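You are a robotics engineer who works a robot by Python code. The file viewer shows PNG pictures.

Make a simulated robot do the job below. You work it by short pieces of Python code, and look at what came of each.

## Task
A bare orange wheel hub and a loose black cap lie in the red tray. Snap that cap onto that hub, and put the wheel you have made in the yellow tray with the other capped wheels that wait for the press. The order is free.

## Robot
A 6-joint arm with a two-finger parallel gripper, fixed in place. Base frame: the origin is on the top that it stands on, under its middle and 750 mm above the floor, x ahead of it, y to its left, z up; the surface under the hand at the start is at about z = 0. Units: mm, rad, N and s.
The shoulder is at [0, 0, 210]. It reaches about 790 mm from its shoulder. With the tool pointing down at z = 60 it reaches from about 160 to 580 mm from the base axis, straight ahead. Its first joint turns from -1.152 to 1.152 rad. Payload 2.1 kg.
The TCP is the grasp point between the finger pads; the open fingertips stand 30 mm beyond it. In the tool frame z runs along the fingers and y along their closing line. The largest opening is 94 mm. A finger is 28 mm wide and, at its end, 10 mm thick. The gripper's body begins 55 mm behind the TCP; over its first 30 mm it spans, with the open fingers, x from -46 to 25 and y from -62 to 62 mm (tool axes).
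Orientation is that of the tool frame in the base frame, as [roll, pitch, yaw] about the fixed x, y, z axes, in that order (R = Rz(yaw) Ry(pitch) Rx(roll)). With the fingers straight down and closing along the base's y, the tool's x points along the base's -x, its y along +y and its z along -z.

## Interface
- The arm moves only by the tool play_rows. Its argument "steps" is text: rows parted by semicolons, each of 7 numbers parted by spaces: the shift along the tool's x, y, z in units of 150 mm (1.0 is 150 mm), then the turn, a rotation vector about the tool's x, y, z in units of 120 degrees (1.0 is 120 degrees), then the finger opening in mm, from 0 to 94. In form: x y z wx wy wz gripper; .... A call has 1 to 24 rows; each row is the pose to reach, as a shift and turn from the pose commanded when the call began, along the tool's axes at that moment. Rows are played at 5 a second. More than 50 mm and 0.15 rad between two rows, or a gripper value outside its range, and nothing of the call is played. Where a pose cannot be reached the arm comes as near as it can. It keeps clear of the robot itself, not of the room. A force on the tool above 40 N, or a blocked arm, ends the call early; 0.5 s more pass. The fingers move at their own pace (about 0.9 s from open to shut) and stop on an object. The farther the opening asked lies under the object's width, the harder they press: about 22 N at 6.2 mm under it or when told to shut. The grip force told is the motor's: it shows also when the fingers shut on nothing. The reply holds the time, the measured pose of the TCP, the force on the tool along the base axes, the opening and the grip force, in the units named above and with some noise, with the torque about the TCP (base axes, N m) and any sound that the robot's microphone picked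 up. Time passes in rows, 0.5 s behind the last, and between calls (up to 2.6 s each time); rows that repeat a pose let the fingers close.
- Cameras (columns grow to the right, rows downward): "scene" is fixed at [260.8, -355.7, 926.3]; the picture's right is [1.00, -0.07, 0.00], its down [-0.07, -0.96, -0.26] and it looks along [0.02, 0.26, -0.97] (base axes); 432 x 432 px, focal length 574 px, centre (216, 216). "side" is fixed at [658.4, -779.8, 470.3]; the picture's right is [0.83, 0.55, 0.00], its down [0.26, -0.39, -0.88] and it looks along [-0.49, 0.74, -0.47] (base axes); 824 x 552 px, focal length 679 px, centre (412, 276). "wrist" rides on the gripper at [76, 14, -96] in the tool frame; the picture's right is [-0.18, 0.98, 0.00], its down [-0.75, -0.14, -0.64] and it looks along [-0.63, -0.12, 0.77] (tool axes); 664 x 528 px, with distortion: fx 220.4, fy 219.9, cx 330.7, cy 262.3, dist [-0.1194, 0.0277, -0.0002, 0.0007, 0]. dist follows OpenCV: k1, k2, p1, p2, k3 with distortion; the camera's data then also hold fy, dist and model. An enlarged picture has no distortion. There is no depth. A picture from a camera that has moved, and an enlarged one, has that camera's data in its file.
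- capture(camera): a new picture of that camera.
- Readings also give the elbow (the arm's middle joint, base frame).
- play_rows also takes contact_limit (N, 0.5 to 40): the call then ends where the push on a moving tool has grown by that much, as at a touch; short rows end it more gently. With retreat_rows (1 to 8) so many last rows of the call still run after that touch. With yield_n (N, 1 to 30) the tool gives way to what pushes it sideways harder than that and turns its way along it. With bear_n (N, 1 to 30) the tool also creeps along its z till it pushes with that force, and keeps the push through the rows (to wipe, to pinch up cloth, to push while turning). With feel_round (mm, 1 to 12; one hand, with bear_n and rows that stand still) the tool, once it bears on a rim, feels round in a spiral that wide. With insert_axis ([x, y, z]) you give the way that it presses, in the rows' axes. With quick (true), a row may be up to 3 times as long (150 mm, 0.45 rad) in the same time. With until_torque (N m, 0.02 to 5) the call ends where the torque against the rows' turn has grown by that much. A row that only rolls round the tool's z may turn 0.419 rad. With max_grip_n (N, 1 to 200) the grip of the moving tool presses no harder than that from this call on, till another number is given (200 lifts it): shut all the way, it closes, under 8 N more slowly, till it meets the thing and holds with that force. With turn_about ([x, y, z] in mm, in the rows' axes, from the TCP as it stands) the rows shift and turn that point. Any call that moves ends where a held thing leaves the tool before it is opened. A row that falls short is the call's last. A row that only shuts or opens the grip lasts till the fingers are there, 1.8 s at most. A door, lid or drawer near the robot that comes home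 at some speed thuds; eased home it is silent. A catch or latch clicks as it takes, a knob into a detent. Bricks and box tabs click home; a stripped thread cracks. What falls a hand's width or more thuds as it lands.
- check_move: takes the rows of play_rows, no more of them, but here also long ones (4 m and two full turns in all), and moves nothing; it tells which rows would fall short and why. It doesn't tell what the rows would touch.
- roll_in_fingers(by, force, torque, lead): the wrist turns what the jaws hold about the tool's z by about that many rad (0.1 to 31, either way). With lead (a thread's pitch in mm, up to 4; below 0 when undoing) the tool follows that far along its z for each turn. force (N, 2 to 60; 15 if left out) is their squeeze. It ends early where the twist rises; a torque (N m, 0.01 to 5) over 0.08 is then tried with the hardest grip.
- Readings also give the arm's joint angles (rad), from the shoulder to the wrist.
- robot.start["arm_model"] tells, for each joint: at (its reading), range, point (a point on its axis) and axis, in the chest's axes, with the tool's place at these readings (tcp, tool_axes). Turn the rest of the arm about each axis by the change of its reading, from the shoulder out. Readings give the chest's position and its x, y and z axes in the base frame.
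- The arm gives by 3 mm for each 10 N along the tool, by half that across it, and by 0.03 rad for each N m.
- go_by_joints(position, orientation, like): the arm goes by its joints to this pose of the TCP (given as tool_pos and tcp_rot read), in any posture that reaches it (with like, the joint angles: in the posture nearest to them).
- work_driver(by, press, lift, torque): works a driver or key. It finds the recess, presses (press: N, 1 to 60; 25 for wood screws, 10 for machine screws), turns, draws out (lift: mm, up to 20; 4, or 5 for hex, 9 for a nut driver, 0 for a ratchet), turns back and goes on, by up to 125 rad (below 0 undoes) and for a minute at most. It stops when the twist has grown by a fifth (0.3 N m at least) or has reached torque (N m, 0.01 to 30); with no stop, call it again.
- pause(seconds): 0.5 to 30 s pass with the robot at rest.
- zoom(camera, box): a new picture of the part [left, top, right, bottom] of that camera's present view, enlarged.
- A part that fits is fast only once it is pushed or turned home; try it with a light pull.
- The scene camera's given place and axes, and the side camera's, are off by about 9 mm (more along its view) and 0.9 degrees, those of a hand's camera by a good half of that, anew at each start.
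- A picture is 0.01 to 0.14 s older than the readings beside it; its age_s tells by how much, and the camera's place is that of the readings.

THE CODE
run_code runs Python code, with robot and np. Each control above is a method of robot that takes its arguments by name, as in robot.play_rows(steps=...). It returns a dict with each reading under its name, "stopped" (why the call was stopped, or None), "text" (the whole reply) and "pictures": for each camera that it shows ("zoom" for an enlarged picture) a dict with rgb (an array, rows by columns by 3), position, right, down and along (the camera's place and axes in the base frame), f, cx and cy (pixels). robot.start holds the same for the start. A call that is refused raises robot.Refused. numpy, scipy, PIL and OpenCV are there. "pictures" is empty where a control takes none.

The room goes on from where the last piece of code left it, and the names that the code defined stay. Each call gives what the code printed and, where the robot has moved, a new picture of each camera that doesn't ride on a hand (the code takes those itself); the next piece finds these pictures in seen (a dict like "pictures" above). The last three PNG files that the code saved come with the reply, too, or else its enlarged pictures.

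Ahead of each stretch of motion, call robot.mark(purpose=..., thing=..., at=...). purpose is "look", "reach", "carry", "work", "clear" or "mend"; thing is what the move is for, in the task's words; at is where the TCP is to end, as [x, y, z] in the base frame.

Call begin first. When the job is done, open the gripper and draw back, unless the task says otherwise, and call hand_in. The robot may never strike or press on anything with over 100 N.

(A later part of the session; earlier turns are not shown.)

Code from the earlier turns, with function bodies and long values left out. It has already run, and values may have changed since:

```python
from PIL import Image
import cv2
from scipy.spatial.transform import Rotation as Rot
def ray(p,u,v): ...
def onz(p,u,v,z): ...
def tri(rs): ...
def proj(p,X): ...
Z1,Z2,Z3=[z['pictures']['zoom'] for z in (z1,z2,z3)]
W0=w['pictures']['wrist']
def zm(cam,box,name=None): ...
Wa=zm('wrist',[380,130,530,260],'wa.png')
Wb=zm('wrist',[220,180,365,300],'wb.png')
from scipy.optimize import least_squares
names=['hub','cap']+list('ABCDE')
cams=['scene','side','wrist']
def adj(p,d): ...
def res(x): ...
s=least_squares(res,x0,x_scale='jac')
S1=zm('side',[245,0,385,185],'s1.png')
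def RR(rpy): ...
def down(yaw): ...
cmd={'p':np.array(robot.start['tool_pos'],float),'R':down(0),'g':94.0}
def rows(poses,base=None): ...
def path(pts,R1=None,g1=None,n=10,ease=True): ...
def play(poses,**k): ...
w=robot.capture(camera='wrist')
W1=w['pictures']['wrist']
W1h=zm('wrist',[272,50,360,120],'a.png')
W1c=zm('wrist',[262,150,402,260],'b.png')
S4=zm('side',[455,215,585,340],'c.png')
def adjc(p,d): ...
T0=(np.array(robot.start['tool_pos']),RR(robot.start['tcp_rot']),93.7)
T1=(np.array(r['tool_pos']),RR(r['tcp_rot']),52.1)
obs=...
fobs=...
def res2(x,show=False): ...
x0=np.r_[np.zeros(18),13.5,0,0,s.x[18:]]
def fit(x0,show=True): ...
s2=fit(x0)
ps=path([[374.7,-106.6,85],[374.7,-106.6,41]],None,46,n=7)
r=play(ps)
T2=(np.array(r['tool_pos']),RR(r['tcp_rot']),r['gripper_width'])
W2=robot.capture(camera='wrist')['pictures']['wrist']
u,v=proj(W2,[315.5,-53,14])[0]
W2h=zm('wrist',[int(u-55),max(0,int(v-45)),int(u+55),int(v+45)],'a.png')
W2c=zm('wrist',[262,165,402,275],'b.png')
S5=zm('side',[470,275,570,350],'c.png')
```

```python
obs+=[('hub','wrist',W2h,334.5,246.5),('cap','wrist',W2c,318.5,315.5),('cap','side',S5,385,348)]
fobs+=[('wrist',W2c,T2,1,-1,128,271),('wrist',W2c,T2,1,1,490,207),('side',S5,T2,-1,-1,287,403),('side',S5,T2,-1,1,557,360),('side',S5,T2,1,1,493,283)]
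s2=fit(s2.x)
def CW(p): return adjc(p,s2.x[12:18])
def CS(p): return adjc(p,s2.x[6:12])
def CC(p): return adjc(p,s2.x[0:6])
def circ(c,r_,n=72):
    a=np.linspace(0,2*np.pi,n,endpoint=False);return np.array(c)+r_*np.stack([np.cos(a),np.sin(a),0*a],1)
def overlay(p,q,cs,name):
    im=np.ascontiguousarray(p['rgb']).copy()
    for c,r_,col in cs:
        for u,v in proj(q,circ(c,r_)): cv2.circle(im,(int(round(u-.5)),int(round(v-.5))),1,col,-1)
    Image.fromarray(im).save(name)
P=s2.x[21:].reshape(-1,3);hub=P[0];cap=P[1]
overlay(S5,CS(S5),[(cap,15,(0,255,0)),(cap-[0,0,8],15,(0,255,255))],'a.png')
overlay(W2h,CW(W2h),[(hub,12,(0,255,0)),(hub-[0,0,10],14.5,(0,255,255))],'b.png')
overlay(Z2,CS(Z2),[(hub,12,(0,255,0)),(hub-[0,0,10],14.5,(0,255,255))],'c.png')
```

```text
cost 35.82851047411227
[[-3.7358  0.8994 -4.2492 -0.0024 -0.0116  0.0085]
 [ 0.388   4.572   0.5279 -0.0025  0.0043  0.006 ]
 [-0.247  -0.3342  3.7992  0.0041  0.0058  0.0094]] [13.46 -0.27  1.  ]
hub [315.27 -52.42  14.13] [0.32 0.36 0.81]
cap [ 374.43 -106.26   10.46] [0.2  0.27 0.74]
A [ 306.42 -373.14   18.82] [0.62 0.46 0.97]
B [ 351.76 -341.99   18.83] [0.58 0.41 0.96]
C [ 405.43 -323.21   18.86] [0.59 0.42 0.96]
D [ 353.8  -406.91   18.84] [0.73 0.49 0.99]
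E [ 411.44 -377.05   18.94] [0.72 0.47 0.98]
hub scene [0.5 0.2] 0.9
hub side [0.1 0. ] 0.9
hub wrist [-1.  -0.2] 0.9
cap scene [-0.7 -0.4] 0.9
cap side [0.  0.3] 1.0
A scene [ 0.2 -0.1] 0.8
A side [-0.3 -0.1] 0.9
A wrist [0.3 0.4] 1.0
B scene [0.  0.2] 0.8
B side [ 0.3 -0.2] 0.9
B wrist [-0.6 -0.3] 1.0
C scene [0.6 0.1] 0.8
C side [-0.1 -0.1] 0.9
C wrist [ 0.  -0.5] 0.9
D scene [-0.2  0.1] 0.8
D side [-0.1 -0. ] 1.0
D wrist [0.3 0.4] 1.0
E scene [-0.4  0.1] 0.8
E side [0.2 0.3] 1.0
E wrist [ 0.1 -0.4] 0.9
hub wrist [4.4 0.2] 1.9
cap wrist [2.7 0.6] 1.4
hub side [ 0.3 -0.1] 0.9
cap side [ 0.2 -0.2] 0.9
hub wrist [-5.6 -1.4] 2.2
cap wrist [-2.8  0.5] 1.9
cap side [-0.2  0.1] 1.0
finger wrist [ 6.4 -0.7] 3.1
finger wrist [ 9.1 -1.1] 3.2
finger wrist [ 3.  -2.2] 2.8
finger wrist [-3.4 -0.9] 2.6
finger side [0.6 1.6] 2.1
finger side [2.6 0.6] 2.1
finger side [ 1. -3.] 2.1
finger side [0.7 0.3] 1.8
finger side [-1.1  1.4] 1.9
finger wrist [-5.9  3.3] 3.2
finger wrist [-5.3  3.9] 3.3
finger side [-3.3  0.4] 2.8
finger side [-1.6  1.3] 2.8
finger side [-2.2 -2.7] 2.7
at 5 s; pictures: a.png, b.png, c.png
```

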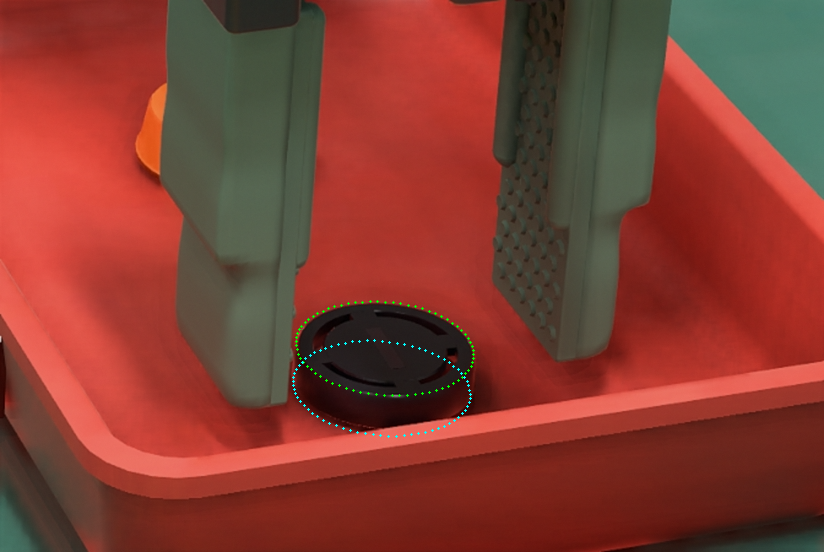

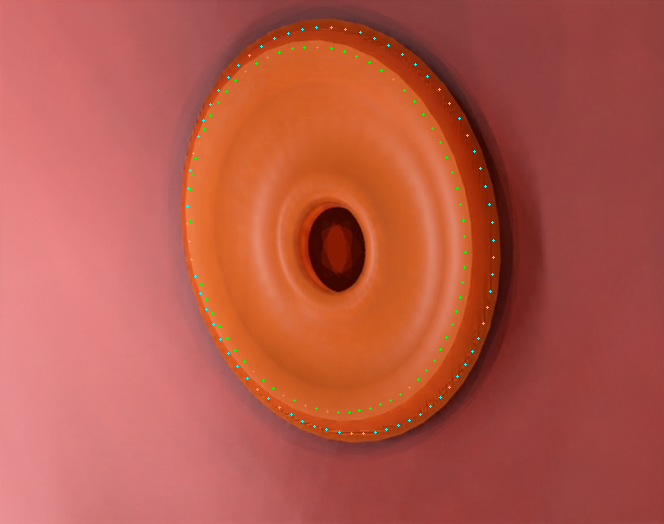

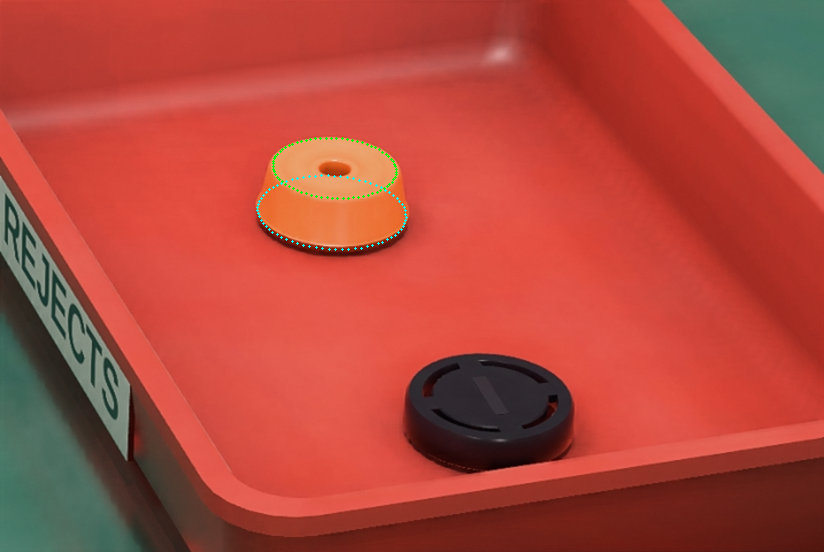

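```python
for nm,p,T in (('W0',W0,T0),('Wa',Wa,T0),('W1',W1,T1),('W1c',W1c,T1),('W2',W2,T2),('W2c',W2c,T2),('W2h',W2h,T2)):
    print(nm,(T[1].T@(p['position']-T[0])).round(2),[(T[1].T@p[k]).round(4) for k in('right','down','along')],p['f'],p['cx'],p['cy'],p['position'])
for i in range(4):
    c=robot.capture(camera='wrist');p=c['pictures']['wrist'];print(p['position'],p['right'],p['along'])
```

```text
W0 [ 77.19  14.29 -96.29] [array([-0.184 ,  0.9829,  0.0024]), array([-0.7536, -0.1394, -0.6423]), array([-0.631 , -0.1199,  0.7664])] 220.4 330.7 262.3 [ 136.6 -254.6  371. ]
Wa [ 77.19  14.29 -96.29] [array([-0.184 ,  0.9829,  0.0024]), array([-0.7536, -0.1394, -0.6423]), array([-0.631 , -0.1199,  0.7664])] 782.8 -155.6 531.8 [ 136.6 -254.6  371. ]
W1 [ 76.74  13.08 -95.12] [array([-0.1833,  0.9831,  0.0033]), array([-0.7546, -0.1385, -0.6415]), array([-0.6301, -0.12  ,  0.7671])] 220.4 330.7 262.3 [323.5 -50.  206.3]
W1c [ 76.74  13.08 -95.12] [array([-0.1833,  0.9831,  0.0033]), array([-0.7546, -0.1385, -0.6415]), array([-0.6301, -0.12  ,  0.7671])] 1000.5 326.1 533.9 [323.5 -50.  206.3]
W2 [ 76.72  14.85 -94.52] [array([-0.1817,  0.9833,  0.0034]), array([-0.7544, -0.1372, -0.6418]), array([-0.6307, -0.1192,  0.7668])] 220.4 330.7 262.3 [328.3 -44.8 137. ]
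W2c [ 76.72  14.85 -94.52] [array([-0.1817,  0.9833,  0.0034]), array([-0.7544, -0.1372, -0.6418]), array([-0.6307, -0.1192,  0.7668])] 1008.2 326.0 463.2 [328.3 -44.8 137. ]
W2h [ 76.72  14.85 -94.52] [array([-0.1817,  0.9833,  0.0034]), array([-0.7544, -0.1372, -0.6418]), array([-0.6307, -0.1192,  0.7668])] 1018.3 509.8 1142.7 [328.3 -44.8 137. ]
[328.3 -44.8 137. ] [ 0.7939  0.6079 -0.0004] [ 0.3883 -0.5076 -0.7691]
[328.3 -44.8 137. ] [ 0.7939  0.6079 -0.0004] [ 0.3883 -0.5076 -0.7691]
[328.3 -44.8 137. ] [ 0.7939  0.6079 -0.0004] [ 0.3883 -0.5076 -0.7691]
[328.3 -44.8 137. ] [ 0.7939  0.6079 -0.0004] [ 0.3883 -0.5076 -0.7691]
at 5 s; pictures: none, as the robot has not moved
```

```python
M0p=np.array([76.5,14.1,-95.6])
Bm=np.mean([T[1].T@np.stack([p['right'],p['down'],p['along']],1) for p,T in((W0,T0),(W1,T1),(W2,T2))],0)
U,_,Vt=np.linalg.svd(Bm);Bm=U@Vt
poses=[T0,T1,T2];wpos=[W0['position'],W1['position'],W2['position']]
def pidx(p): return int(np.argmin([np.linalg.norm(p['position']-a) for a in wpos]))
def tidx(T): return [i for i,a in enumerate(poses) if a is T][0]
def unpack(x):
    nP=len(names);return x[:18],x[18:21],x[21:21+3*nP].reshape(-1,3),x[21+3*nP:].reshape(-1,6)
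def tpose(E,k): return poses[k][0]+E[k,:3],Rot.from_rotvec(E[k,3:]).as_matrix()@poses[k][1]
def wcam(p,cw,tp,tR):
    q=dict(p);q['position']=tp+tR@(M0p+Bm@cw[:3]);q['right'],q['down'],q['along']=(tR@Bm@Rot.from_rotvec(cw[3:]).as_matrix()).T;return q
def cam(x,c,p):
    cc,_,_,E=unpack(x);i=cams.index(c)
    return wcam(p,cc[12:],*tpose(E,pidx(p))) if c=='wrist' else adjc(p,cc[6*i:6*i+6])
def res3(x,show=False):
    r=[];cc,(hw,dz,dy),P,E=unpack(x)
    for n,c,p,u,v in obs:
        X=P[names.index(n)];e=proj(cam(x,c,p),X)[0]-[u,v];sg=np.hypot(0.7,0.08*p['f']/np.linalg.norm(X-p['position']))
        if show and n not in 'ABCDE': print(n,c,e.round(1),round(sg,1))
        r+=list(e/sg)
    for c,p,T,sx,sy,u,v in fobs:
        tp,tR=tpose(E,tidx(T));X=tp+tR@[sx*hw,sy*(T[2]/2+dy),30+dz]
        e=proj(cam(x,c,p),X)[0]-[u,v];sg=np.hypot(1.5,0.25*p['f']/np.linalg.norm(X-p['position']))
        if show: print('finger',c,e.round(1),round(sg,1))
        r+=list(e/sg)
    for i,s_ in enumerate([1,1,.55]):
        r+=list(x[6*i:6*i+3]/(np.array([4.5,4.5,8])*s_))+list(x[6*i+3:6*i+6]/(0.009*s_))
    r+=[(hw-13.5)/1,dz/0.5,dy/1]
    zs=P[2:7,2];r+=list((zs-zs.mean())/0.2)
    for k in range(len(poses)):
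        tp,tR=tpose(E,k);r+=list(E[k,:3]/0.5)+list(E[k,3:]/0.0015)+list((tp+tR@M0p-wpos[k])/0.7)
    return np.array(r)
def fit3(x0,show=True):
    x0=np.r_[x0,np.zeros(21+3*len(names)+6*len(poses)-len(x0))]
    s3=least_squares(res3,x0,x_scale='jac');cc,f_,P,E=unpack(s3.x)
    print('cost',s3.cost);print(cc.reshape(3,6).round(4),f_.round(2));print(E.round(4))
    sd=unpack(np.sqrt(np.diag(np.linalg.inv(s3.jac.T@s3.jac))))[2]
    for n,a,b in zip(names,P,sd): print(n,a.round(2),b.round(2))
    if show: res3(s3.x,True)
    return s3
s3=fit3(s2.x)
cc,f_,P,E=unpack(s3.x);tp,tR=tpose(E,2);print('cap in tool',tR.T@(P[1]-tp),'hub in tool',tR.T@(P[0]-tp),tp,cmd['p'])
```

```text
cost 15.967401351084757
[[-3.9914  0.9141 -3.1818 -0.0027 -0.0112  0.0082]
 [ 0.5384  2.149   0.6299 -0.0059  0.004   0.0055]
 [-0.101  -0.8862  4.0462  0.0031  0.0048  0.0074]] [13.26 -0.08  0.96]
[[-0.1353  0.1391  0.2285  0.0007 -0.0001 -0.0003]
 [-0.3564 -0.3369 -0.0603 -0.0004 -0.0001  0.    ]
 [ 0.124   0.3087 -0.431  -0.0004 -0.      0.0006]]
hub [315.24 -52.61  13.51] [0.4  0.43 0.7 ]
cap [ 374.49 -106.5    10.19] [0.34 0.36 0.63]
A [ 306.45 -373.2    18.93] [0.68 0.58 0.86]
B [ 351.76 -342.01   18.93] [0.63 0.52 0.85]
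C [ 405.4  -323.18   18.96] [0.63 0.52 0.86]
D [ 353.77 -406.85   18.97] [0.77 0.63 0.89]
E [ 411.39 -376.94   19.09] [0.75 0.6  0.88]
hub scene [0.3 0.2] 0.7
hub side [0.1 0.2] 0.8
hub wrist [0.1 0.3] 0.7
cap scene [-0.4 -0.4] 0.7
cap side [0.1 0.3] 0.8
hub wrist [ 0.  -0.2] 0.9
cap wrist [-0.1  0.5] 0.8
hub side [ 0.2 -0. ] 0.7
cap side [ 0.3 -0.2] 0.8
hub wrist [-0.3  0. ] 1.0
cap wrist [-0.  -0.2] 0.9
cap side [-0.1  0. ] 0.8
finger wrist [-0.4 -0.5] 2.3
finger wrist [0.7 0.2] 2.3
finger wrist [ 1.9 -1.6] 2.1
finger wrist [-0.5  0.7] 2.0
finger side [-0.9  1.4] 1.8
finger side [0.8 0.5] 1.8
finger side [-0.1 -2.8] 1.7
finger side [ 1.3 -0.5] 1.6
finger side [-1.4  0.6] 1.6
finger wrist [1.2 0.1] 2.3
finger wrist [-0.1  1.1] 2.3
finger side [-1.8  0.4] 2.1
finger side [-0.7  1.3] 2.1
finger side [-0.3 -1.9] 2.1
cap in tool [ 0.60010553 -0.73835188 31.57960609] hub in tool [80.69911811 -0.4044538  28.4818682 ] [ 375.42401844 -106.49130975   41.76904674] [ 374.7 -106.6   41. ]
at 5 s; pictures: none, as the robot has not moved
```

```python
g=cmd['p']+cmd['R']@np.array([0.6,-0.7,7.6])
robot.mark(purpose='reach',thing='loose black cap',at=list(g.round(1)))
r=play(path([g],None,40,n=3),contact_limit=5)
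if r['stopped'] is None:
    r=play([(cmd['p'],cmd['R'],0)]*3)
T3=(np.array(r['tool_pos']),RR(r['tcp_rot']),r['gripper_width'])
W3=robot.capture(camera='wrist')['pictures']['wrist']
u,v=proj(W3,[315.5,-53,14])[0]
W3h=zm('wrist',[int(u-55),max(0,int(v-45)),int(u+55),int(v+45)],'a.png')
W3c=zm('wrist',[272,185,392,280],'b.png')
S6=zm('side',[470,275,570,350],'c.png')
```

```text
time: 5.7
tool_pos: [373.1, -107.2, 34.5]
tcp_rot: [3.138, -0.003, 2.407]
ft_force: [0.3, 0.0, -0.2]
moment: [0.02, -0.01, -0.02]
gripper_width: 40.1
finger_force: 0.1
joint angles: [0.279, 0.546, 0.0, 2.454, 0.002, 1.573, 0.454]
elbow: [125.6, -31.8, 425.0]
joints allow a turn about the tool's z of: [2.443, -3.316]
chest position: [-0.2, 0.1, 210.2]
chest axes: [[1.0, 0.0, 0.0], [0.0, 1.0, 0.0], [0.0, 0.0, 1.0]]
time: 6.9
tool_pos: [373.1, -107.2, 34.5]
tcp_rot: [3.138, -0.003, 2.407]
ft_force: [-0.4, -0.3, 0.1]
mean force: [0.03, -0.01, 0.08]
moment: [0.01, -0.01, 0.02]
gripper_width: 29.5
finger_force: 22.1
joint angles: [0.279, 0.546, 0.0, 2.454, 0.002, 1.573, 0.454]
elbow: [125.6, -31.8, 425.0]
joints allow a turn about the tool's z of: [2.443, -3.316]
chest position: [-0.2, 0.1, 210.2]
chest axes: [[1.0, 0.0, 0.0], [0.0, 1.0, 0.0], [0.0, 0.0, 1.0]]
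at 7 s; pictures: scene, side, a.png, b.png, c.png
```

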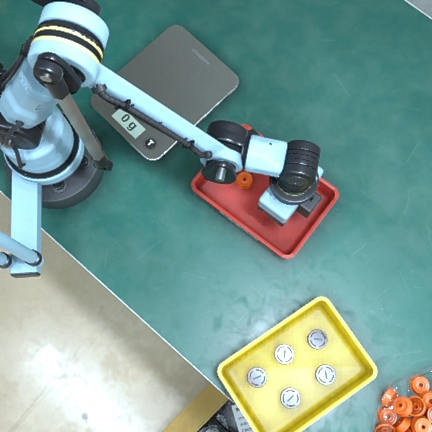

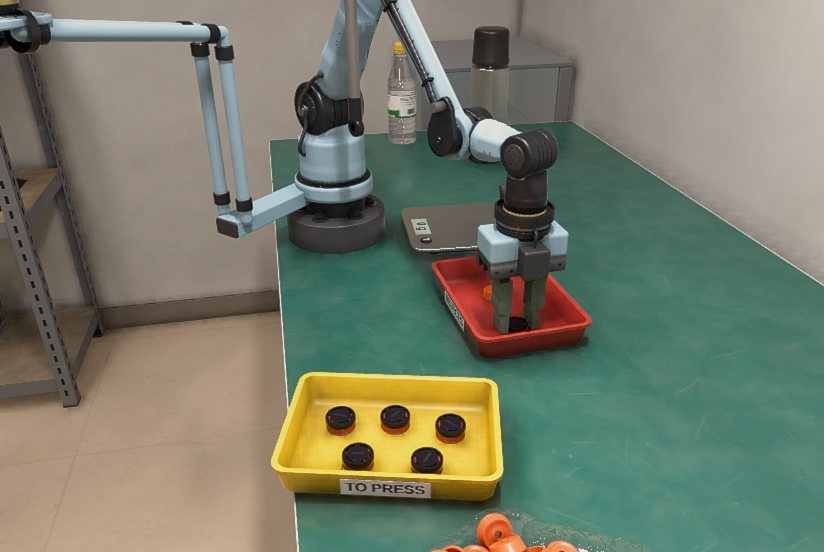

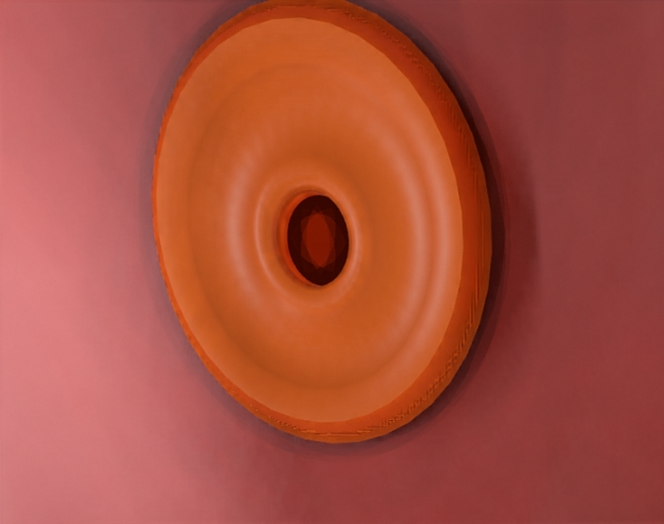

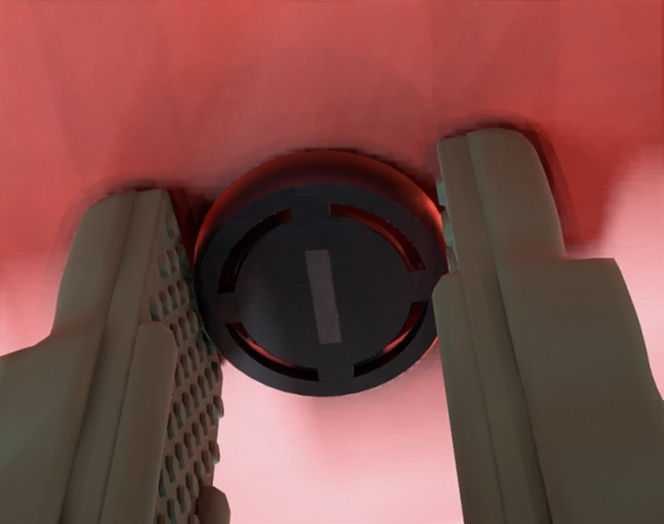

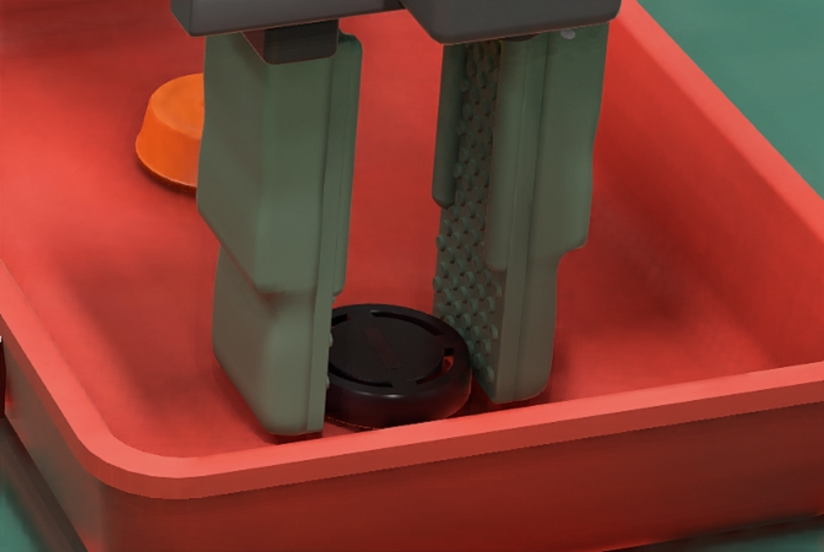

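```python
poses.append(T3);wpos.append(W3['position']);names.append('cap3')
obs+=[('hub','wrist',W3h,314,237),('cap3','wrist',W3c,323,297),('cap3','side',S6,381,349)]
fobs+=[('wrist',W3c,T3,1,-1,166,188),('wrist',W3c,T3,1,1,438,139),('side',S6,T3,-1,-1,322,431),('side',S6,T3,-1,1,493,402)]
cc,f_,P,E=unpack(s3.x)
s3=fit3(np.r_[cc,f_,P.ravel(),P[1],E.ravel()])
cc,f_,P,E=unpack(s3.x);tp,tR=tpose(E,3)
capT=tR.T@(P[-1]-tp);print('cap in tool',capT,'hub in tool',tR.T@(P[0]-tp),tp,cmd['p'])
hub=P[0]
tgt=hub+[0,0,7.3+6]-tR@capT
print('target',tgt)
assert np.linalg.norm(capT[:2])<2
robot.mark(purpose='carry',thing='black cap onto the orange hub',at=list((tgt-[0,0,8]).round(1)))
c0=cmd['p'].copy()
r=play(path([c0+[0,0,48],[tgt[0],tgt[1],80],tgt-[0,0,0.6]],None,0,n=10))
T4=(np.array(r['tool_pos']),RR(r['tcp_rot']),r['gripper_width'])
W4=robot.capture(camera='wrist')['pictures']['wrist']
W4c=zm('wrist',[272,180,392,275],'b.png')
S7=zm('side',[445,245,545,320],'c.png')
```

```text
Traceback (most recent call last):
  File "code14", line 4, in <module>
    cc,f_,P,E=unpack(s3.x)
              ~~~~~~^^^^^^
  File "code12", line 8, in unpack
    nP=len(names);return x[:18],x[18:21],x[21:21+3*nP].reshape(-1,3),x[21+3*nP:].reshape(-1,6)
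                                                                     ~~~~~~~~~~~~~~~~~~~^^^^^^
ValueError: cannot reshape array of size 15 into shape (6)
at 7 s; pictures: none, as the robot has not moved
```

```python
s3=fit3(np.r_[cc,f_,P.ravel(),P[1],E.ravel()])
cc,f_,P,E=unpack(s3.x);tp,tR=tpose(E,3)
capT=tR.T@(P[-1]-tp);print('cap in tool',capT,'hub in tool',tR.T@(P[0]-tp),tp,cmd['p'])
hub=P[0]
tgt=hub+[0,0,7.3+6]-tR@capT
print('target',tgt)
assert np.linalg.norm(capT[:2])<2
robot.mark(purpose='carry',thing='black cap onto the orange hub',at=list((tgt-[0,0,8]).round(1)))
c0=cmd['p'].copy()
r=play(path([c0+[0,0,48],[tgt[0],tgt[1],80],tgt-[0,0,0.6]],None,0,n=10))
T4=(np.array(r['tool_pos']),RR(r['tcp_rot']),r['gripper_width'])
W4=robot.capture(camera='wrist')['pictures']['wrist']
W4c=zm('wrist',[272,180,392,275],'b.png')
S7=zm('side',[445,245,545,320],'c.png')
```

```text
cost 19.036000805712685
[[-4.0728  0.894  -2.5565 -0.0029 -0.0113  0.0082]
 [ 0.61    2.0168  1.0935 -0.006   0.0037  0.006 ]
 [-0.0057 -0.8322  4.2445  0.0035  0.0043  0.0072]] [13.25 -0.08  0.91]
[[-0.1511  0.1727  0.2324  0.0008 -0.0001 -0.0002]
 [-0.5221 -0.4515 -0.0708 -0.0006  0.0002  0.0002]
 [-0.1099  0.1751 -0.4034 -0.0005  0.0002  0.0008]
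 [ 0.1982  0.5101 -0.2374 -0.0002 -0.0007 -0.0003]]
hub [315.08 -52.84  13.56] [0.35 0.37 0.66]
cap [ 374.28 -106.66   10.22] [0.28 0.3  0.6 ]
A [ 306.27 -373.17   19.04] [0.64 0.54 0.84]
B [ 351.56 -342.     19.03] [0.6  0.49 0.83]
C [ 405.17 -323.19   19.05] [0.6  0.48 0.83]
D [ 353.56 -406.78   19.08] [0.73 0.59 0.86]
E [ 411.16 -376.91   19.18] [0.71 0.56 0.86]
cap3 [ 373.87 -107.29   10.23] [0.3  0.32 0.6 ]
hub scene [0.4 0.3] 0.7
hub side [0.1 0.2] 0.8
hub wrist [0.2 0.3] 0.7
cap scene [-0.4 -0.4] 0.7
cap side [0.1 0.3] 0.8
hub wrist [-0.1 -0.2] 0.9
cap wrist [-0.1  0.4] 0.8
hub side [ 0.2 -0. ] 0.7
cap side [ 0.3 -0.2] 0.8
hub wrist [-0.5 -0. ] 1.0
cap wrist [-0.  -0.1] 0.9
cap side [-0.1  0.1] 0.8
hub wrist [0.3 0. ] 1.0
cap3 wrist [-0.1 -0. ] 1.0
cap3 side [ 0.1 -0. ] 0.8
finger wrist [-0.3 -0.8] 2.3
finger wrist [0.4 0.1] 2.3
finger wrist [ 1.8 -1.8] 2.1
finger wrist [-0.5  0.6] 2.0
finger side [-0.7  1.4] 1.8
finger side [0.7 0.5] 1.8
finger side [-0.2 -2.8] 1.7
finger side [ 1.3 -0.5] 1.6
finger side [-1.4  0.5] 1.6
finger wrist [ 1.3 -0.1] 2.3
finger wrist [-0.4  0.9] 2.3
finger side [-1.7  0.2] 2.1
finger side [-1.1  1.1] 2.1
finger side [-0.7 -2. ] 2.1
finger wrist [ 0.4 -0. ] 2.6
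finger wrist [0.7 1.4] 2.6
finger side [-1.1 -0.7] 2.1
finger side [1.1 1. ] 2.1
cap in tool [-0.88555063 -0.15625959 24.03203223] hub in tool [79.24949079  0.83757881 20.89454892] [ 373.29815627 -106.68993309   34.26261016] [ 373.78572168 -106.71872301   33.4       ]
target [314.51083307 -52.23433908  50.89356962]
time: 9.3
tool_pos: [313.2, -54.4, 50.9]
tcp_rot: [3.138, -0.003, 2.407]
ft_force: [0.1, 0.1, -0.2]
moment: [0.01, 0.01, 0.02]
gripper_width: 29.5
finger_force: 21.9
joint angles: [0.169, 0.293, 0.0, 2.513, 0.003, 1.573, 0.564]
elbow: [73.1, -11.6, 450.0]
joints allow a turn about the tool's z of: [2.443, -3.491]
chest position: [-0.2, 0.1, 210.2]
chest axes: [[1.0, 0.0, 0.0], [0.0, 1.0, 0.0], [0.0, 0.0, 1.0]]
at 9 s; pictures: scene, side, b.png, c.png
```

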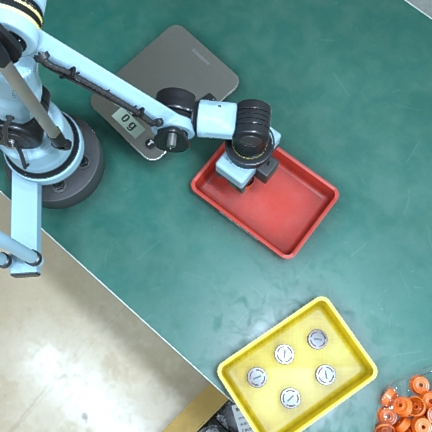

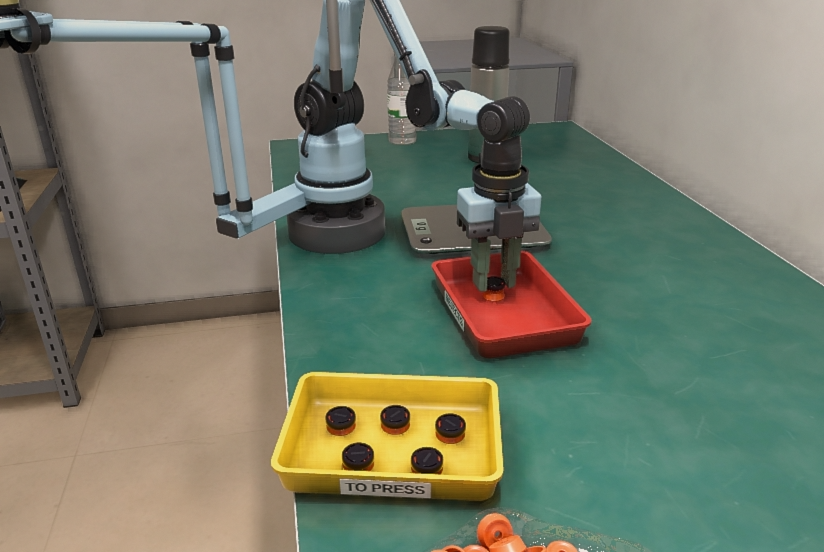

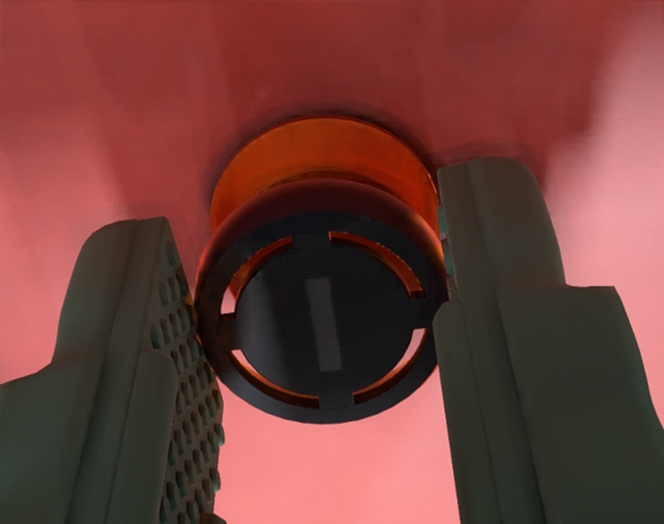

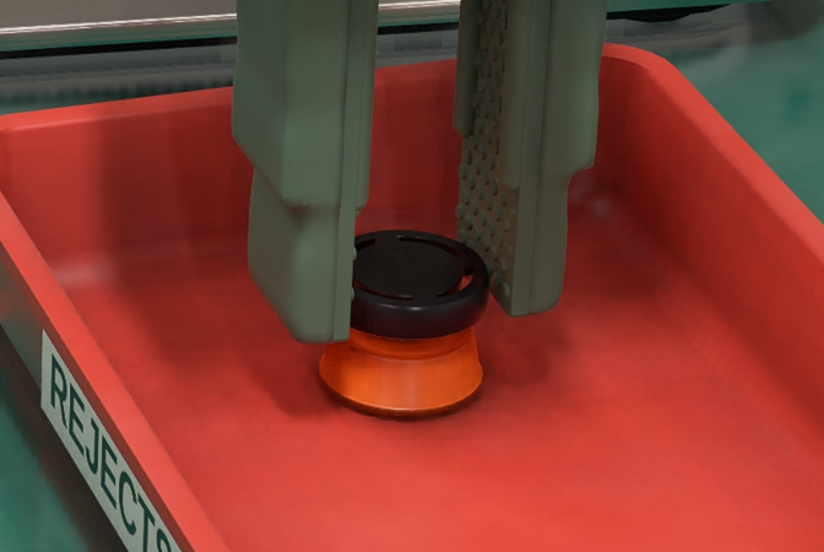

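```python
from scipy.ndimage import map_coordinates, gaussian_filter
def big(p,box,name,k=4,marks=[]):
    im=Image.fromarray(p['rgb']).crop(box);im=im.resize((im.width*k,im.height*k),Image.BICUBIC);a=np.array(im)
    a=(255*(a/255.)**0.7).astype(np.uint8)
    for pts,col in marks:
        for u,v in pts: cv2.circle(a,(int(round((u-box[0])*k)),int(round((v-box[1])*k))),1,col,-1)
    Image.fromarray(a).save(name)
cc,f_,P,E=unpack(s3.x)
poses.append(T4);wpos.append(W4['position'])
fobs+=[('wrist',W4c,T4,1,-1,166,216),('wrist',W4c,T4,1,1,438,167),('side',S7,T4,-1,-1,349,339),('side',S7,T4,-1,1,510,315)]
s3=fit3(s3.x,False)
cc,f_,P,E=unpack(s3.x);tp,tR=tpose(E,4);hub=P[0];capW=tp+tR@capT
print('cap',capW,'hub',hub,'diff',capW-hub)
q=cam(s3.x,'side',S7)
big(S7,(290,200,530,440),'a.png',4,[(proj(q,circ(capW,14.5)),(0,255,0)),(proj(q,[capW]),(0,255,0)),(proj(q,circ(capW,11.8)),(255,255,0)),(proj(q,circ(hub-[0,0,9],15)),(0,255,255))])
q=cam(s3.x,'wrist',W4c)
big(W4c,(170,95,480,440),'b.png',3,[(proj(q,circ(capW,14.5)),(0,255,0)),(proj(q,[capW]),(0,255,0)),(proj(q,circ(capW,11.8)),(255,255,0)),(proj(q,circ(hub-[0,0,9],15)),(0,255,255)),(proj(q,circ(hub+[0,0,.5],12.5)),(255,255,255))])
q=cam(s3.x,'side',Z2)
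big(Z2,(235,110,435,280),'c.png',4,[(proj(q,circ(hub-[0,0,9],15)),(0,255,255)),(proj(q,circ(hub+[0,0,.5],12.5)),(255,255,255))])
```

```text
cost 26.32072197773558
[[-3.985   0.773  -2.7812 -0.0032 -0.0117  0.0066]
 [ 2.1581  2.5708  0.5383 -0.0053  0.0015  0.0058]
 [-0.0611 -0.9513  4.1625  0.0035  0.0048  0.006 ]] [13.41 -0.09  0.89]
[[-0.2024  0.1027  0.2762  0.0007 -0.0002 -0.0002]
 [-0.7442 -0.5306 -0.0679 -0.0007  0.0005  0.0003]
 [-0.3884  0.0768 -0.4131 -0.0006  0.0004  0.0008]
 [-0.0862  0.402  -0.2016 -0.0003 -0.0004 -0.0003]
 [ 0.8089  0.9159 -0.0518 -0.0001 -0.0007  0.0002]]
hub [314.62 -52.91  13.5 ] [0.3  0.35 0.63]
cap [ 373.92 -106.68   10.12] [0.25 0.29 0.59]
A [ 306.33 -373.32   18.85] [0.64 0.53 0.83]
B [ 351.62 -342.08   18.83] [0.59 0.48 0.82]
C [ 405.25 -323.18   18.85] [0.59 0.48 0.82]
D [ 353.74 -406.9    18.88] [0.72 0.58 0.85]
E [ 411.35 -376.93   18.97] [0.7  0.56 0.84]
cap3 [ 373.53 -107.35   10.15] [0.27 0.31 0.59]
cap [314.5819057  -54.08452595  26.81366042] hub [314.62183362 -52.91405043  13.50481292] diff [-0.03992792 -1.17047553 13.30884751]
at 9 s; pictures: a.png, b.png, c.png
```

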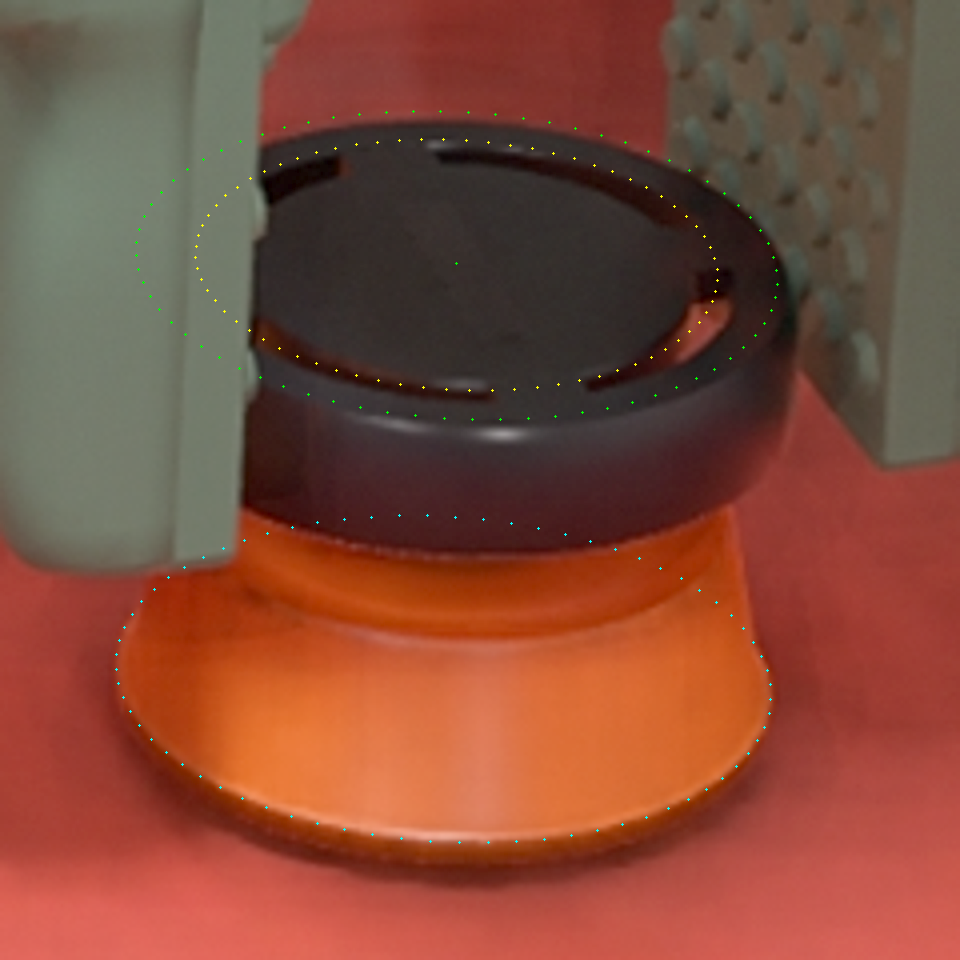

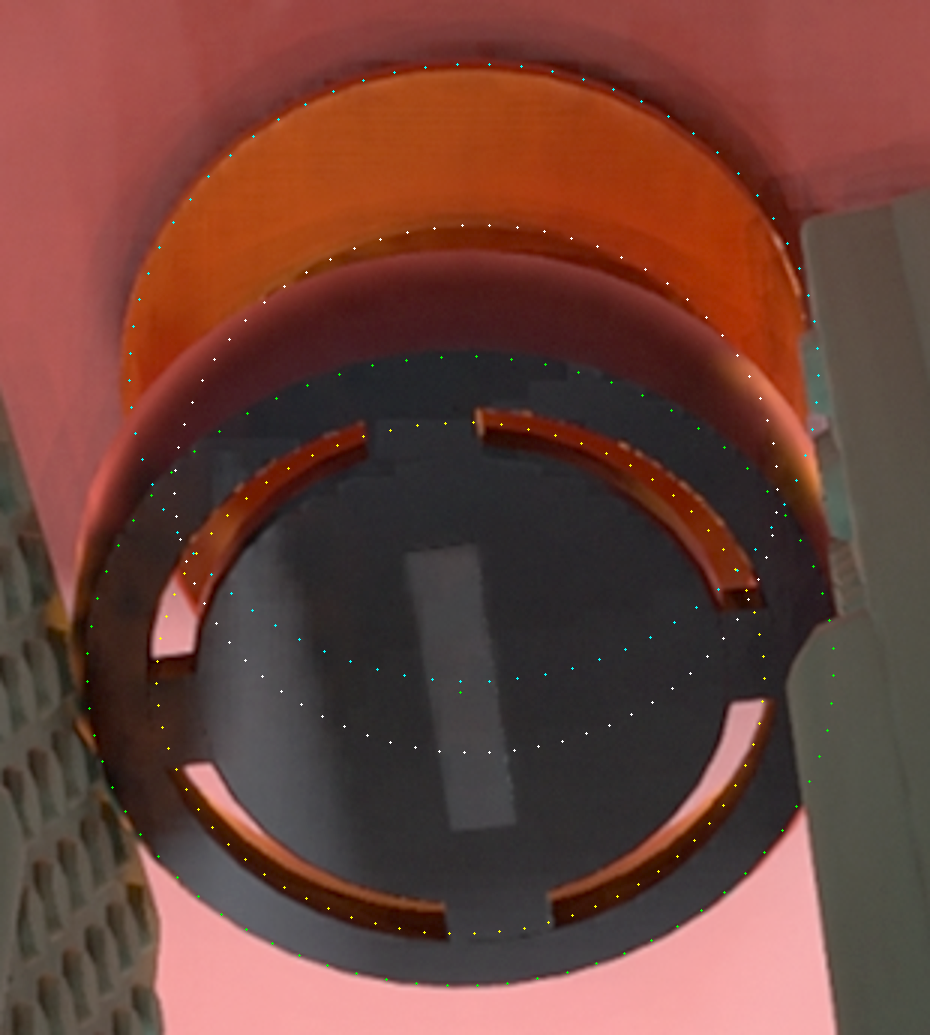

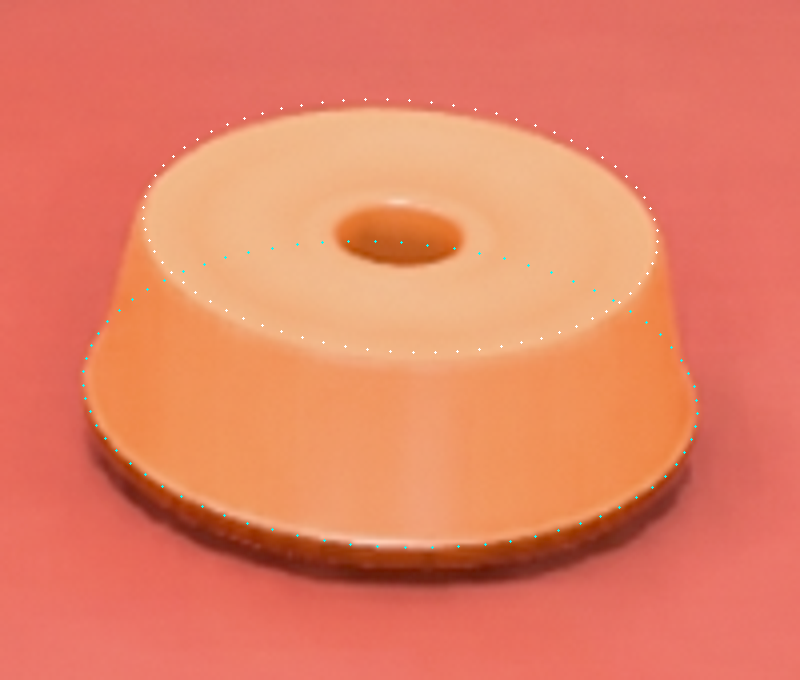

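```python
c0=cmd['p'].copy();c1=c0+[-0.1,1.1,0]
robot.mark(purpose='work',thing='snap the black cap onto the orange hub',at=list((c1-[0,0,9]).round(1)))
ps=[(c0+[-0.1,0.8,-1.5],cmd['R'],0)]+[(c1-[0,0,d],cmd['R'],0) for d in (3.5,5,6,7,8,9,10,11)]
r=play(ps,contact_limit=3)
print(r.keys())
T5=(np.array(r['tool_pos']),RR(r['tcp_rot']),r['gripper_width'])
W5=robot.capture(camera='wrist')['pictures']['wrist']
W5c=zm('wrist',[272,180,392,275],'b.png')
S8=zm('side',[445,245,545,320],'c.png')
```

```text
time: 11.6
tool_pos: [314.2, -52.2, 41.2]
tcp_rot: [3.138, -0.003, 2.407]
ft_force: [-0.2, 0.1, 0.3]
moment: [0.0, 0.02, 0.01]
gripper_width: 29.5
finger_force: 22.4
joint angles: [0.164, 0.332, 0.0, 2.557, 0.003, 1.573, 0.569]
elbow: [79.1, -12.3, 447.7]
joints allow a turn about the tool's z of: [2.443, -3.491]
chest position: [-0.2, 0.1, 210.2]
chest axes: [[1.0, 0.0, 0.0], [0.0, 1.0, 0.0], [0.0, 0.0, 1.0]]
stopped in row 9: the force on the tool changed by as much as was asked; the commanded pose now lies on the row's line, as far along as the tool got
STOPPED stopped in row 9: the force on the tool changed by as much as was asked; the commanded pose now lies on the row's line, as far along as the tool got
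dict_keys(['stopped', 'text', 'time', 'tool_pos', 'tcp_rot', 'ft_force', 'moment', 'gripper_width', 'finger_force', 'joint angles', 'elbow', "joints allow a turn about the tool's z of", 'chest position', 'chest axes', 'stopped in row 9', 'pictures'])
at 12 s; pictures: scene, side, b.png, c.png
```

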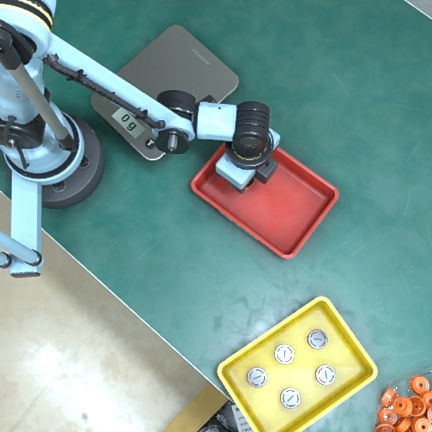

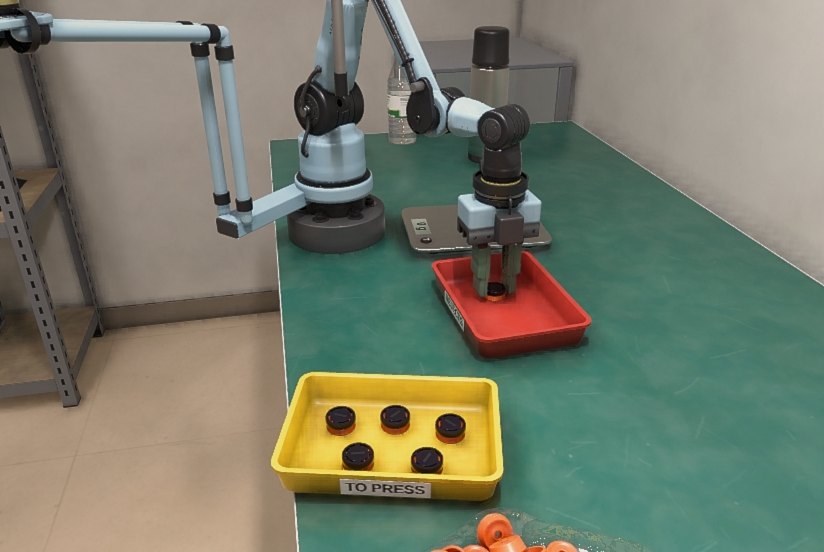

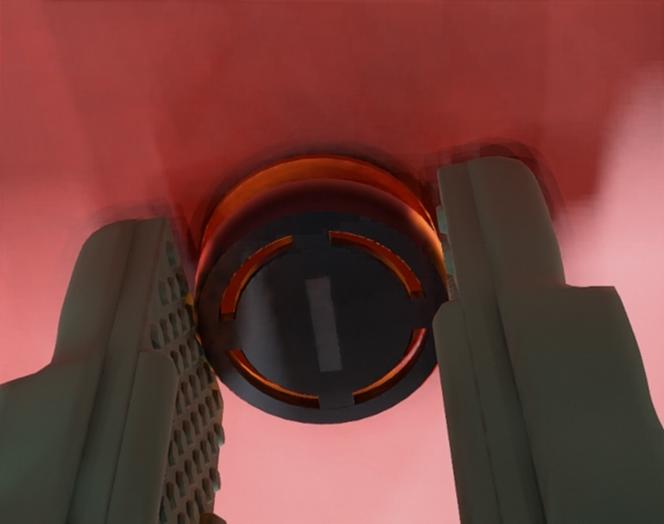

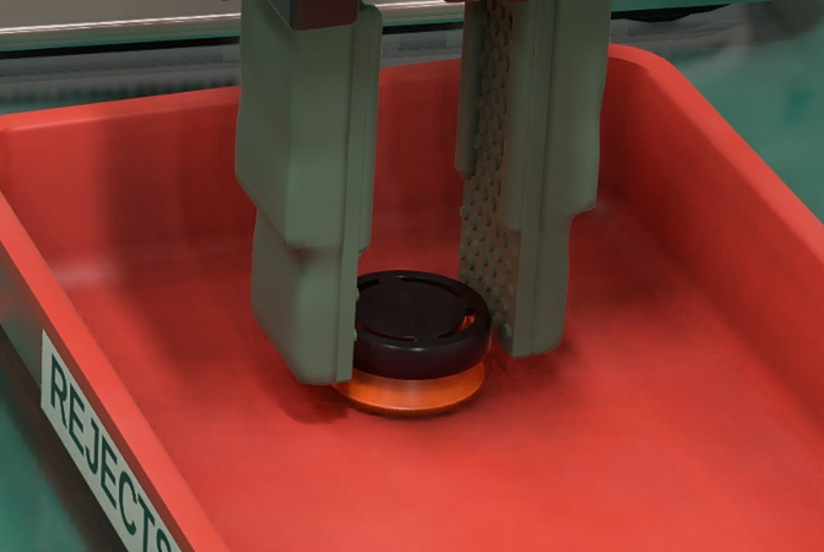

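```python
robot.mark(purpose='work',thing='snap the black cap onto the orange hub',at=[314.4,-51.5,39])
r=play([(cmd['p'],cmd['R'],0)]*8,bear_n=20)
W6c=zm('wrist',[272,180,392,275],'b.png')
S9=zm('side',[445,245,545,320],'c.png')
```

```text
time: 13.3
tool_pos: [314.5, -52.1, 40.3]
tcp_rot: [3.138, -0.003, 2.407]
ft_force: [-0.2, -0.1, 18.8]
mean force: [-0.55, -0.03, 16.55]
moment: [0.01, 0.02, 0.02]
gripper_width: 29.6
finger_force: 22.1
joint angles: [0.166, 0.34, 0.0, 2.567, 0.003, 1.574, 0.567]
elbow: [80.8, -14.5, 447.5]
joints allow a turn about the tool's z of: [2.443, -3.491]
chest position: [-0.2, 0.1, 210.2]
chest axes: [[1.0, 0.0, 0.0001], [0.0, 1.0, 0.0], [-0.0001, 0.0, 1.0]]
heard: snap
at 13 s; pictures: scene, side, b.png, c.png
```

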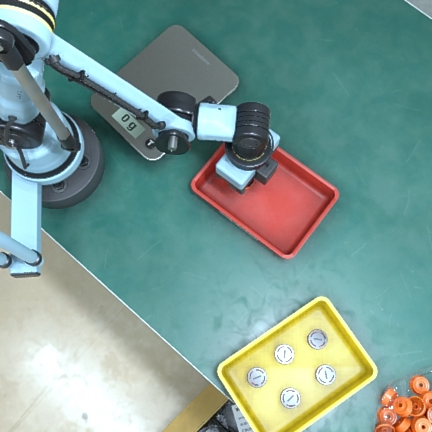

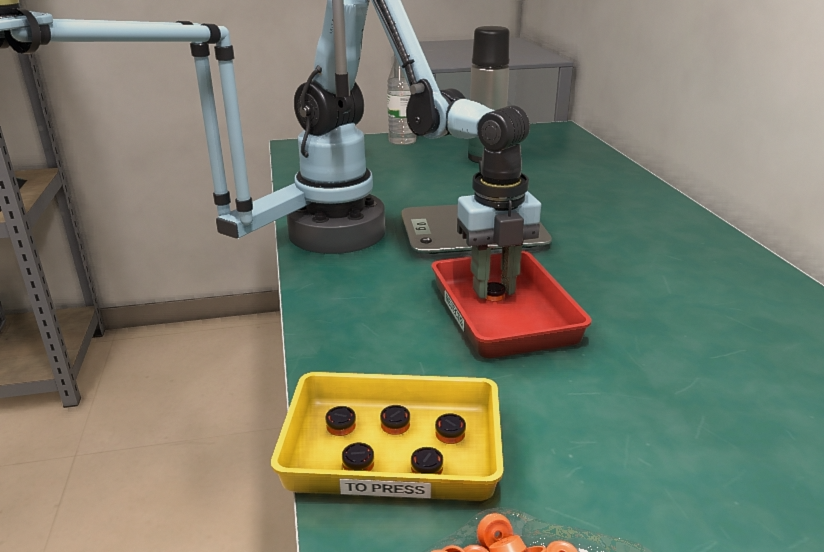

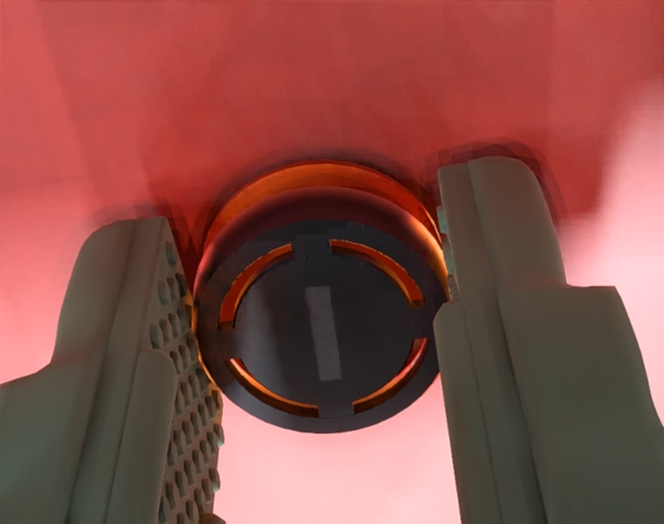

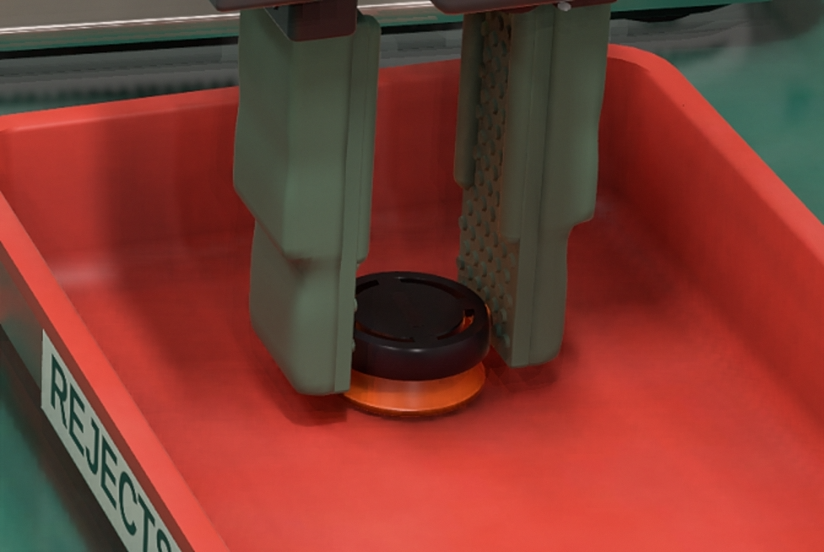

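```python
Y1=zm('scene',[210,285,385,432]);Y2=zm('side',[260,355,520,515])
def ortho(p,q,z,c=(364.5,-369),ang=30,k=4,W=240,H=180):
    a=np.radians(ang);u=np.array([np.cos(a),np.sin(a),0]);v=np.array([np.sin(a),-np.cos(a),0])
    U,V=np.meshgrid((np.arange(W*k)+.5)/k-W/2,(np.arange(H*k)+.5)/k-H/2)
    X=np.array([c[0],c[1],z])+U[...,None]*u+V[...,None]*v
    uv=proj(q,X.reshape(-1,3)).reshape(H*k,W*k,2).astype(np.float32)-.5
    im=cv2.remap(p['rgb'],uv[...,0],uv[...,1],cv2.INTER_CUBIC)
    for t in range(-100,101,20):
        x=int((t+W/2)*k);cv2.line(im,(x,0),(x,10),(255,0,0),1);cv2.putText(im,str(t),(x-12,24),0,.45,(255,0,0),1)
        y=int((t+H/2)*k);cv2.line(im,(0,y),(10,y),(255,0,0),1);cv2.putText(im,str(t),(12,y+4),0,.45,(255,0,0),1)
    return im
a=ortho(Y1,cam(s3.x,'scene',Y1),37);b=ortho(Y2,cam(s3.x,'side',Y2),37);c=ortho(Wb,cam(s3.x,'wrist',Wb),37)
Image.fromarray(((a.astype(float)+b+c)/3).astype(np.uint8)).save('a.png')
Image.fromarray(ortho(Y1,cam(s3.x,'scene',Y1),3)).save('b.png')
Image.fromarray(ortho(Wb,cam(s3.x,'wrist',Wb),3)).save('c.png')
an=np.radians(30);uu=np.array([np.cos(an),np.sin(an)]);vv=np.array([np.sin(an),-np.cos(an)]);cy_=np.array([364.5,-369])
for n,X in zip(names[2:7],P[2:7]): print(n,((X[:2]-cy_)@uu).round(1),((X[:2]-cy_)@vv).round(1))
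```

```text
A -52.5 -25.3
B 2.3 -29.8
C 58.2 -19.3
D -28.3 27.4
E 36.6 30.3
at 13 s; pictures: a.png, b.png, c.png
```

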